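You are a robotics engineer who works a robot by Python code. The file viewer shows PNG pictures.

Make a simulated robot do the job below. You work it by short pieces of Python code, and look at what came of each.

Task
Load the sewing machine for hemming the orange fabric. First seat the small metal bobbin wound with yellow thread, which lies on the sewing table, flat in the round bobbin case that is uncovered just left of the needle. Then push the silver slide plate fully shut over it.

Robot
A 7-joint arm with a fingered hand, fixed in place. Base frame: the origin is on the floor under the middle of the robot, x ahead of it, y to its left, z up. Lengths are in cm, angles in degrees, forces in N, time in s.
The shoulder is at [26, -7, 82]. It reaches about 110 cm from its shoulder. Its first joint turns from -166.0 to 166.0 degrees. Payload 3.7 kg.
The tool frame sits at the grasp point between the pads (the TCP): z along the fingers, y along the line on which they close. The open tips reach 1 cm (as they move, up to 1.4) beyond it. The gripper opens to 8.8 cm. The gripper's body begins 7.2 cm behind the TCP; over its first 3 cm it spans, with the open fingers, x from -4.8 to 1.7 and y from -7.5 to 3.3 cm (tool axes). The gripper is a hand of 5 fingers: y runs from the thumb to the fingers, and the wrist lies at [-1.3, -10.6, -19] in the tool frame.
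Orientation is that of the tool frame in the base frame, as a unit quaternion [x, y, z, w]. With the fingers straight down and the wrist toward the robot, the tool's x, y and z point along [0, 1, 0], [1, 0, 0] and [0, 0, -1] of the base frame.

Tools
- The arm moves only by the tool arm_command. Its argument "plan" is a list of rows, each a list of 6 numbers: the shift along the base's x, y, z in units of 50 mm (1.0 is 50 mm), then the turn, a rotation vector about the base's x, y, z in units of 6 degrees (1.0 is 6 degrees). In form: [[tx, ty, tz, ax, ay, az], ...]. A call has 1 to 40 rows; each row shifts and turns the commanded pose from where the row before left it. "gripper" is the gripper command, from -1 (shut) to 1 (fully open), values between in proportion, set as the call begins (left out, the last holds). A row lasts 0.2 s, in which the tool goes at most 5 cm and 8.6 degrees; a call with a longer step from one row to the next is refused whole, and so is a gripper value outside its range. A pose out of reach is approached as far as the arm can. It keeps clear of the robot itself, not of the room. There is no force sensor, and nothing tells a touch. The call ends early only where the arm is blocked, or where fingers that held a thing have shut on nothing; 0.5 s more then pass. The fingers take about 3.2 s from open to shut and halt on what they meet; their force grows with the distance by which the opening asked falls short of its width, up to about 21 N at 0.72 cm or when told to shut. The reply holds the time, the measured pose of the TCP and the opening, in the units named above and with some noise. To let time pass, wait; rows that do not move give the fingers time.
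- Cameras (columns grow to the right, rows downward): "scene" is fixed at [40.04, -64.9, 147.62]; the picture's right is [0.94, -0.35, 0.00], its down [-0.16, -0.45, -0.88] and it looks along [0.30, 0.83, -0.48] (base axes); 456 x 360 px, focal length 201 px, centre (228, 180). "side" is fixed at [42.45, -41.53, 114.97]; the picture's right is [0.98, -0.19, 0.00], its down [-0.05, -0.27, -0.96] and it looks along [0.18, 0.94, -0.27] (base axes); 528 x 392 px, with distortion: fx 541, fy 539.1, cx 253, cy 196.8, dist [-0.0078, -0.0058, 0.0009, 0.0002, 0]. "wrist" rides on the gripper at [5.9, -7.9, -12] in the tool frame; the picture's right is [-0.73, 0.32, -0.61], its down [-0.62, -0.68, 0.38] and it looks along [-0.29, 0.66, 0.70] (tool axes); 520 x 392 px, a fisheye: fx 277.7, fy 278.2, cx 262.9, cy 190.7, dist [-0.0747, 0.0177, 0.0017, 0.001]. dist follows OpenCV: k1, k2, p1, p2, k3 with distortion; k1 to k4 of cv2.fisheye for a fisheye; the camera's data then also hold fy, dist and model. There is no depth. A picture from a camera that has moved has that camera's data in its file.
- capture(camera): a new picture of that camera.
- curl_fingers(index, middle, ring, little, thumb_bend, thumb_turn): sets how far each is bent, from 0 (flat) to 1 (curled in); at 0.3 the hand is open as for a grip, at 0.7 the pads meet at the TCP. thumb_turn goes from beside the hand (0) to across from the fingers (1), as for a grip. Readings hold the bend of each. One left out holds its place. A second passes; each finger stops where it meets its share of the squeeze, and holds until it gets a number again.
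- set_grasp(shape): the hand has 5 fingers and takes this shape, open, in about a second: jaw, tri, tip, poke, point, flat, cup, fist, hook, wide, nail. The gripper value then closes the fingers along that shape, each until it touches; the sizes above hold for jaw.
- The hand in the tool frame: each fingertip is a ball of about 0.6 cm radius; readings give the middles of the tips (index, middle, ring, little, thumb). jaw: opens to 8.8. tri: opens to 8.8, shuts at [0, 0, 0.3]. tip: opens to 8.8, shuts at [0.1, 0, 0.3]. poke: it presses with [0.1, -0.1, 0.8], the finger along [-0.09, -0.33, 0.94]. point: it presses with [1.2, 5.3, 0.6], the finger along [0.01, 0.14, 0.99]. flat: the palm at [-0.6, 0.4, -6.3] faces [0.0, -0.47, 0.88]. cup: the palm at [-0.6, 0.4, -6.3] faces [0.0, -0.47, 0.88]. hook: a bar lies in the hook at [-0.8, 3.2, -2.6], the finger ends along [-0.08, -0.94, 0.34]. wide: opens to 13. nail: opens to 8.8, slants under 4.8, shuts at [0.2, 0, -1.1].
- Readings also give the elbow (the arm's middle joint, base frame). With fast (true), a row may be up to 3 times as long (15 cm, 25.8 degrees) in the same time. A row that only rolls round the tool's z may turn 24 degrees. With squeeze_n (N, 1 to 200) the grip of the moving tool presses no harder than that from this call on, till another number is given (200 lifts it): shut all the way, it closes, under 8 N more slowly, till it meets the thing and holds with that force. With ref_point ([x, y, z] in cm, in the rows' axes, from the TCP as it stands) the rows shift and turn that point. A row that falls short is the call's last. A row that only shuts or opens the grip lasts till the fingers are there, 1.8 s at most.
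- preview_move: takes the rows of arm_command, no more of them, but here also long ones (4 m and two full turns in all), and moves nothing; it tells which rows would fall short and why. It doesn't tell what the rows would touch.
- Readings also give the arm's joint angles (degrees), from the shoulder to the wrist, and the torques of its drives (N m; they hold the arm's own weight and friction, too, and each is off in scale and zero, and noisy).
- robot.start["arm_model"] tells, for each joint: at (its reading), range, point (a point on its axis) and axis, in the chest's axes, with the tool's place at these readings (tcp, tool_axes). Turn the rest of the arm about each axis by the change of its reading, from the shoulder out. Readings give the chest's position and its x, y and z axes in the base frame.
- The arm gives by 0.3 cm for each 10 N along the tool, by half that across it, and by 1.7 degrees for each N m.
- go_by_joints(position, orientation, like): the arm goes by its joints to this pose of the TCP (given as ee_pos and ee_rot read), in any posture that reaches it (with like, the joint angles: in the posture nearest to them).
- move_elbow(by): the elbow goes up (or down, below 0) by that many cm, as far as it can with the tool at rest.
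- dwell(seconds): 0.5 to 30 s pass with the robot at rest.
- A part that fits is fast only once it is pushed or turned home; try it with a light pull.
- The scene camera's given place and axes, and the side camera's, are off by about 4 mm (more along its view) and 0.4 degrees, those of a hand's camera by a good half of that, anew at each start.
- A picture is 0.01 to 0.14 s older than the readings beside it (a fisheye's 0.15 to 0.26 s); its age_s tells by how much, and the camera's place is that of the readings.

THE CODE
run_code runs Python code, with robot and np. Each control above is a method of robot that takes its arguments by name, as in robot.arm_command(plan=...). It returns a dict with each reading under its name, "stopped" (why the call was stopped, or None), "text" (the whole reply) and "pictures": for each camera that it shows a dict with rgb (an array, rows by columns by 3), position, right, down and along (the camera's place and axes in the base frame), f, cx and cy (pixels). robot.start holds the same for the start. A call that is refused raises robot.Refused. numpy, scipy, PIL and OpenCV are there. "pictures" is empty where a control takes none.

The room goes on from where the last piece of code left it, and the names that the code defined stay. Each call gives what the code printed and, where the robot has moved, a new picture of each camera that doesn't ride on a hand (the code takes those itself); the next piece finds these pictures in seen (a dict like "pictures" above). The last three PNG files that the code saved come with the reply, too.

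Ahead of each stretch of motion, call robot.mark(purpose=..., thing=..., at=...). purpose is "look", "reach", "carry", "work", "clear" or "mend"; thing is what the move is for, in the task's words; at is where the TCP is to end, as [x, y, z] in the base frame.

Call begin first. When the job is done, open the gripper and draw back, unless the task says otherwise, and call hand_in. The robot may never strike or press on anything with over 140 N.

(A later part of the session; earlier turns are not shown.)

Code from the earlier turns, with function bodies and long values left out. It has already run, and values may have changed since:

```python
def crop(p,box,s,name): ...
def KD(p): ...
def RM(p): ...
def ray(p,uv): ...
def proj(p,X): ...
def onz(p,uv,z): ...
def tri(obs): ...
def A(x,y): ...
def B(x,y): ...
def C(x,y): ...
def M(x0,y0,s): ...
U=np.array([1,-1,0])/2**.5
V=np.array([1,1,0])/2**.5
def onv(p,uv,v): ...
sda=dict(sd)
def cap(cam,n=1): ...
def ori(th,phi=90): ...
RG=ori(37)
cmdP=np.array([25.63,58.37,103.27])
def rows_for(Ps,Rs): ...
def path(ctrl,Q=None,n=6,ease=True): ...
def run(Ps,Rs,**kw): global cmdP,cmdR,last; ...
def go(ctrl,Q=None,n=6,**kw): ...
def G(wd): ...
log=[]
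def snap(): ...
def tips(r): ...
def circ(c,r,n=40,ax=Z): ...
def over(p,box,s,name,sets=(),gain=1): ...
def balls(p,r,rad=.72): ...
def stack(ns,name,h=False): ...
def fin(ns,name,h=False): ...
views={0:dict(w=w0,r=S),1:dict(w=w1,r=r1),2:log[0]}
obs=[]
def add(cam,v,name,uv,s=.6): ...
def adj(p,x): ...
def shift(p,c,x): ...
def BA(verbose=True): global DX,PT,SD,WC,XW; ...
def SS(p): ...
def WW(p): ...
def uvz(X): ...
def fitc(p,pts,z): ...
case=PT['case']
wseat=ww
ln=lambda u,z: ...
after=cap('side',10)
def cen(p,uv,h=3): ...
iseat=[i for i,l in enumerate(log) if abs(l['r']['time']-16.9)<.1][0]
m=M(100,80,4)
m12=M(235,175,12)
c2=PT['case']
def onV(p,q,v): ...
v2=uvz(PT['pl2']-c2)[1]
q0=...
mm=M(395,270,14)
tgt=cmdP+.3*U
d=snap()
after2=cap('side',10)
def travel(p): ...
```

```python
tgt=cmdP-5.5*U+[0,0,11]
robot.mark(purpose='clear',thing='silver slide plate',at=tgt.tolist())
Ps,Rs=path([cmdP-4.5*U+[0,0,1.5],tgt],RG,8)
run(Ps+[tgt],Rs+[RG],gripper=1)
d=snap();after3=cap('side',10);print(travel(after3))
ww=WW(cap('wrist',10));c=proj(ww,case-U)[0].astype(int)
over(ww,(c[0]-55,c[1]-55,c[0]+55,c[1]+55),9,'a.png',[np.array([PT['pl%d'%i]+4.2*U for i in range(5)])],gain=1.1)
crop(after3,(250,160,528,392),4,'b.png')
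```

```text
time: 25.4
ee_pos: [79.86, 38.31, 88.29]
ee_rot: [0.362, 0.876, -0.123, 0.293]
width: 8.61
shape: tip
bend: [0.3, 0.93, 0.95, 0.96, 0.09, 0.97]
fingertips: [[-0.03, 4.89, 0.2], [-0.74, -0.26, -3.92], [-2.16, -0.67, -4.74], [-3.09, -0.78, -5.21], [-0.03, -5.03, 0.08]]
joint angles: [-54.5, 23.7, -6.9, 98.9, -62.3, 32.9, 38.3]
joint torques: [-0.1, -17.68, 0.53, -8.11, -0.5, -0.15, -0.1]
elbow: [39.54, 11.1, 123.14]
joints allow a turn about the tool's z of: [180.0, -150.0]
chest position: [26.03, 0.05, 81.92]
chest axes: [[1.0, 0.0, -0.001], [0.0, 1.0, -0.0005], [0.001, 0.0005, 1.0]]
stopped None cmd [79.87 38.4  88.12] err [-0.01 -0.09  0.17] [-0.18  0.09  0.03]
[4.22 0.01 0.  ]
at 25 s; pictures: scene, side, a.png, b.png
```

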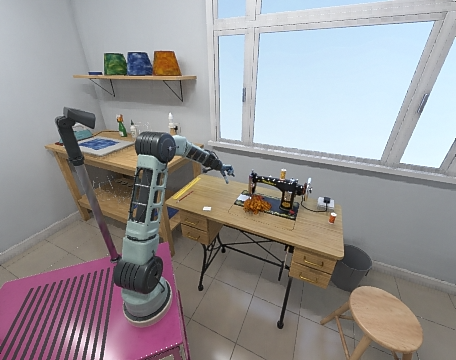

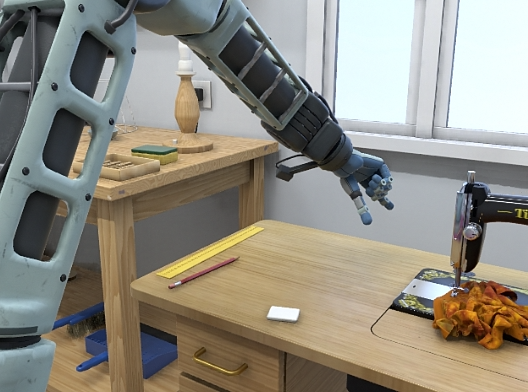

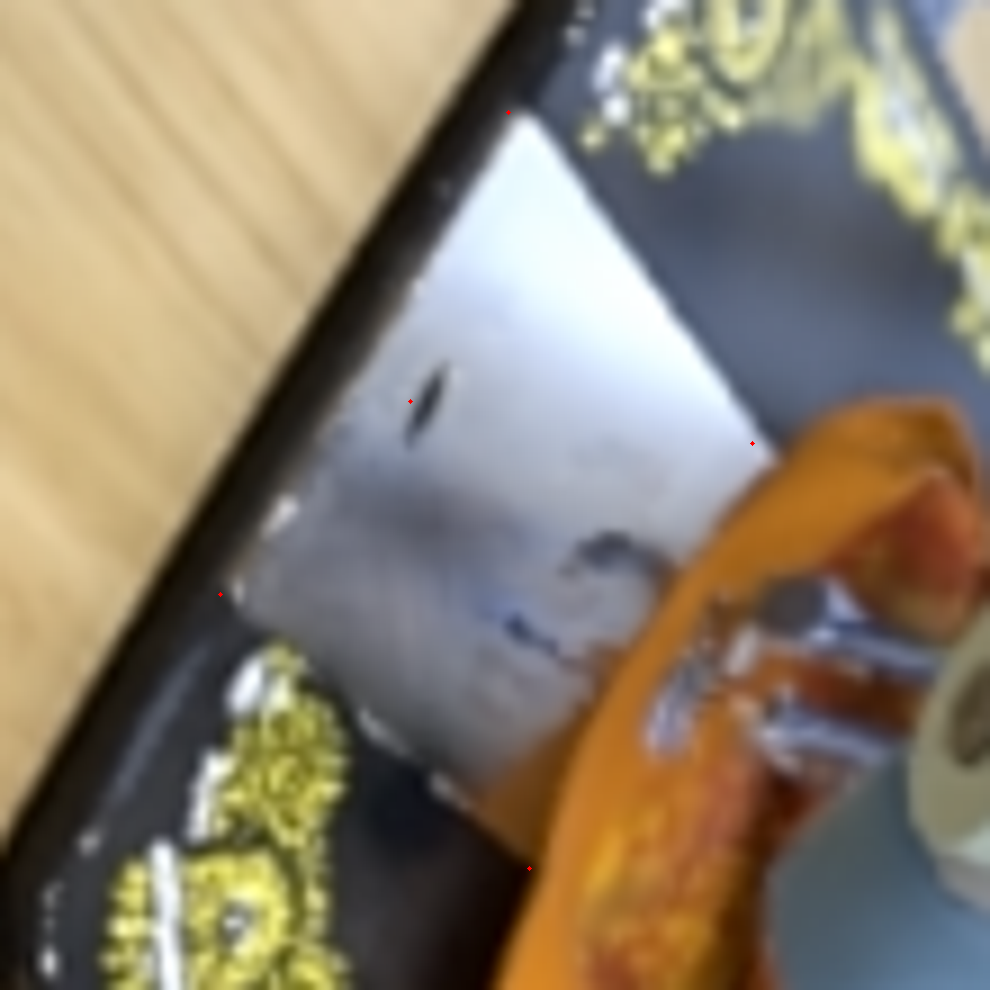

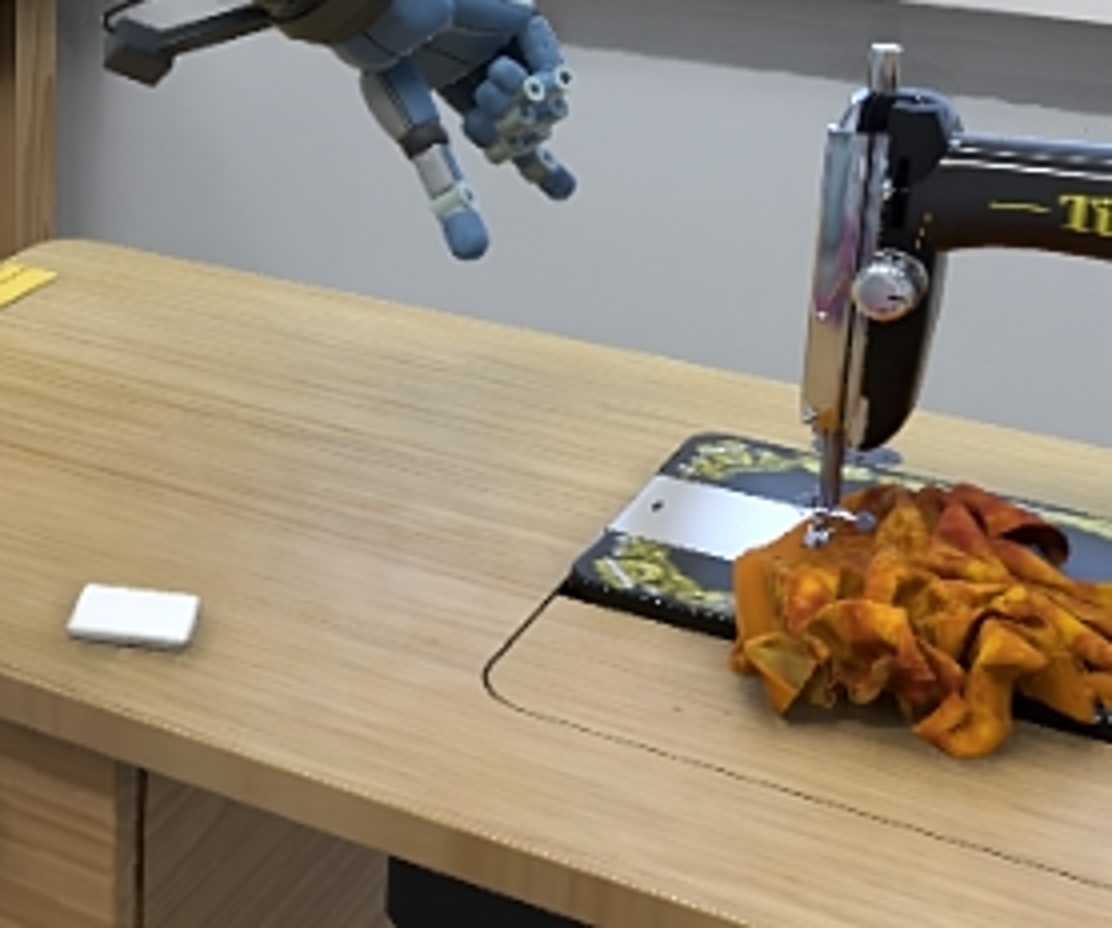

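Request:
hand_in()

```text
Handed in.
```

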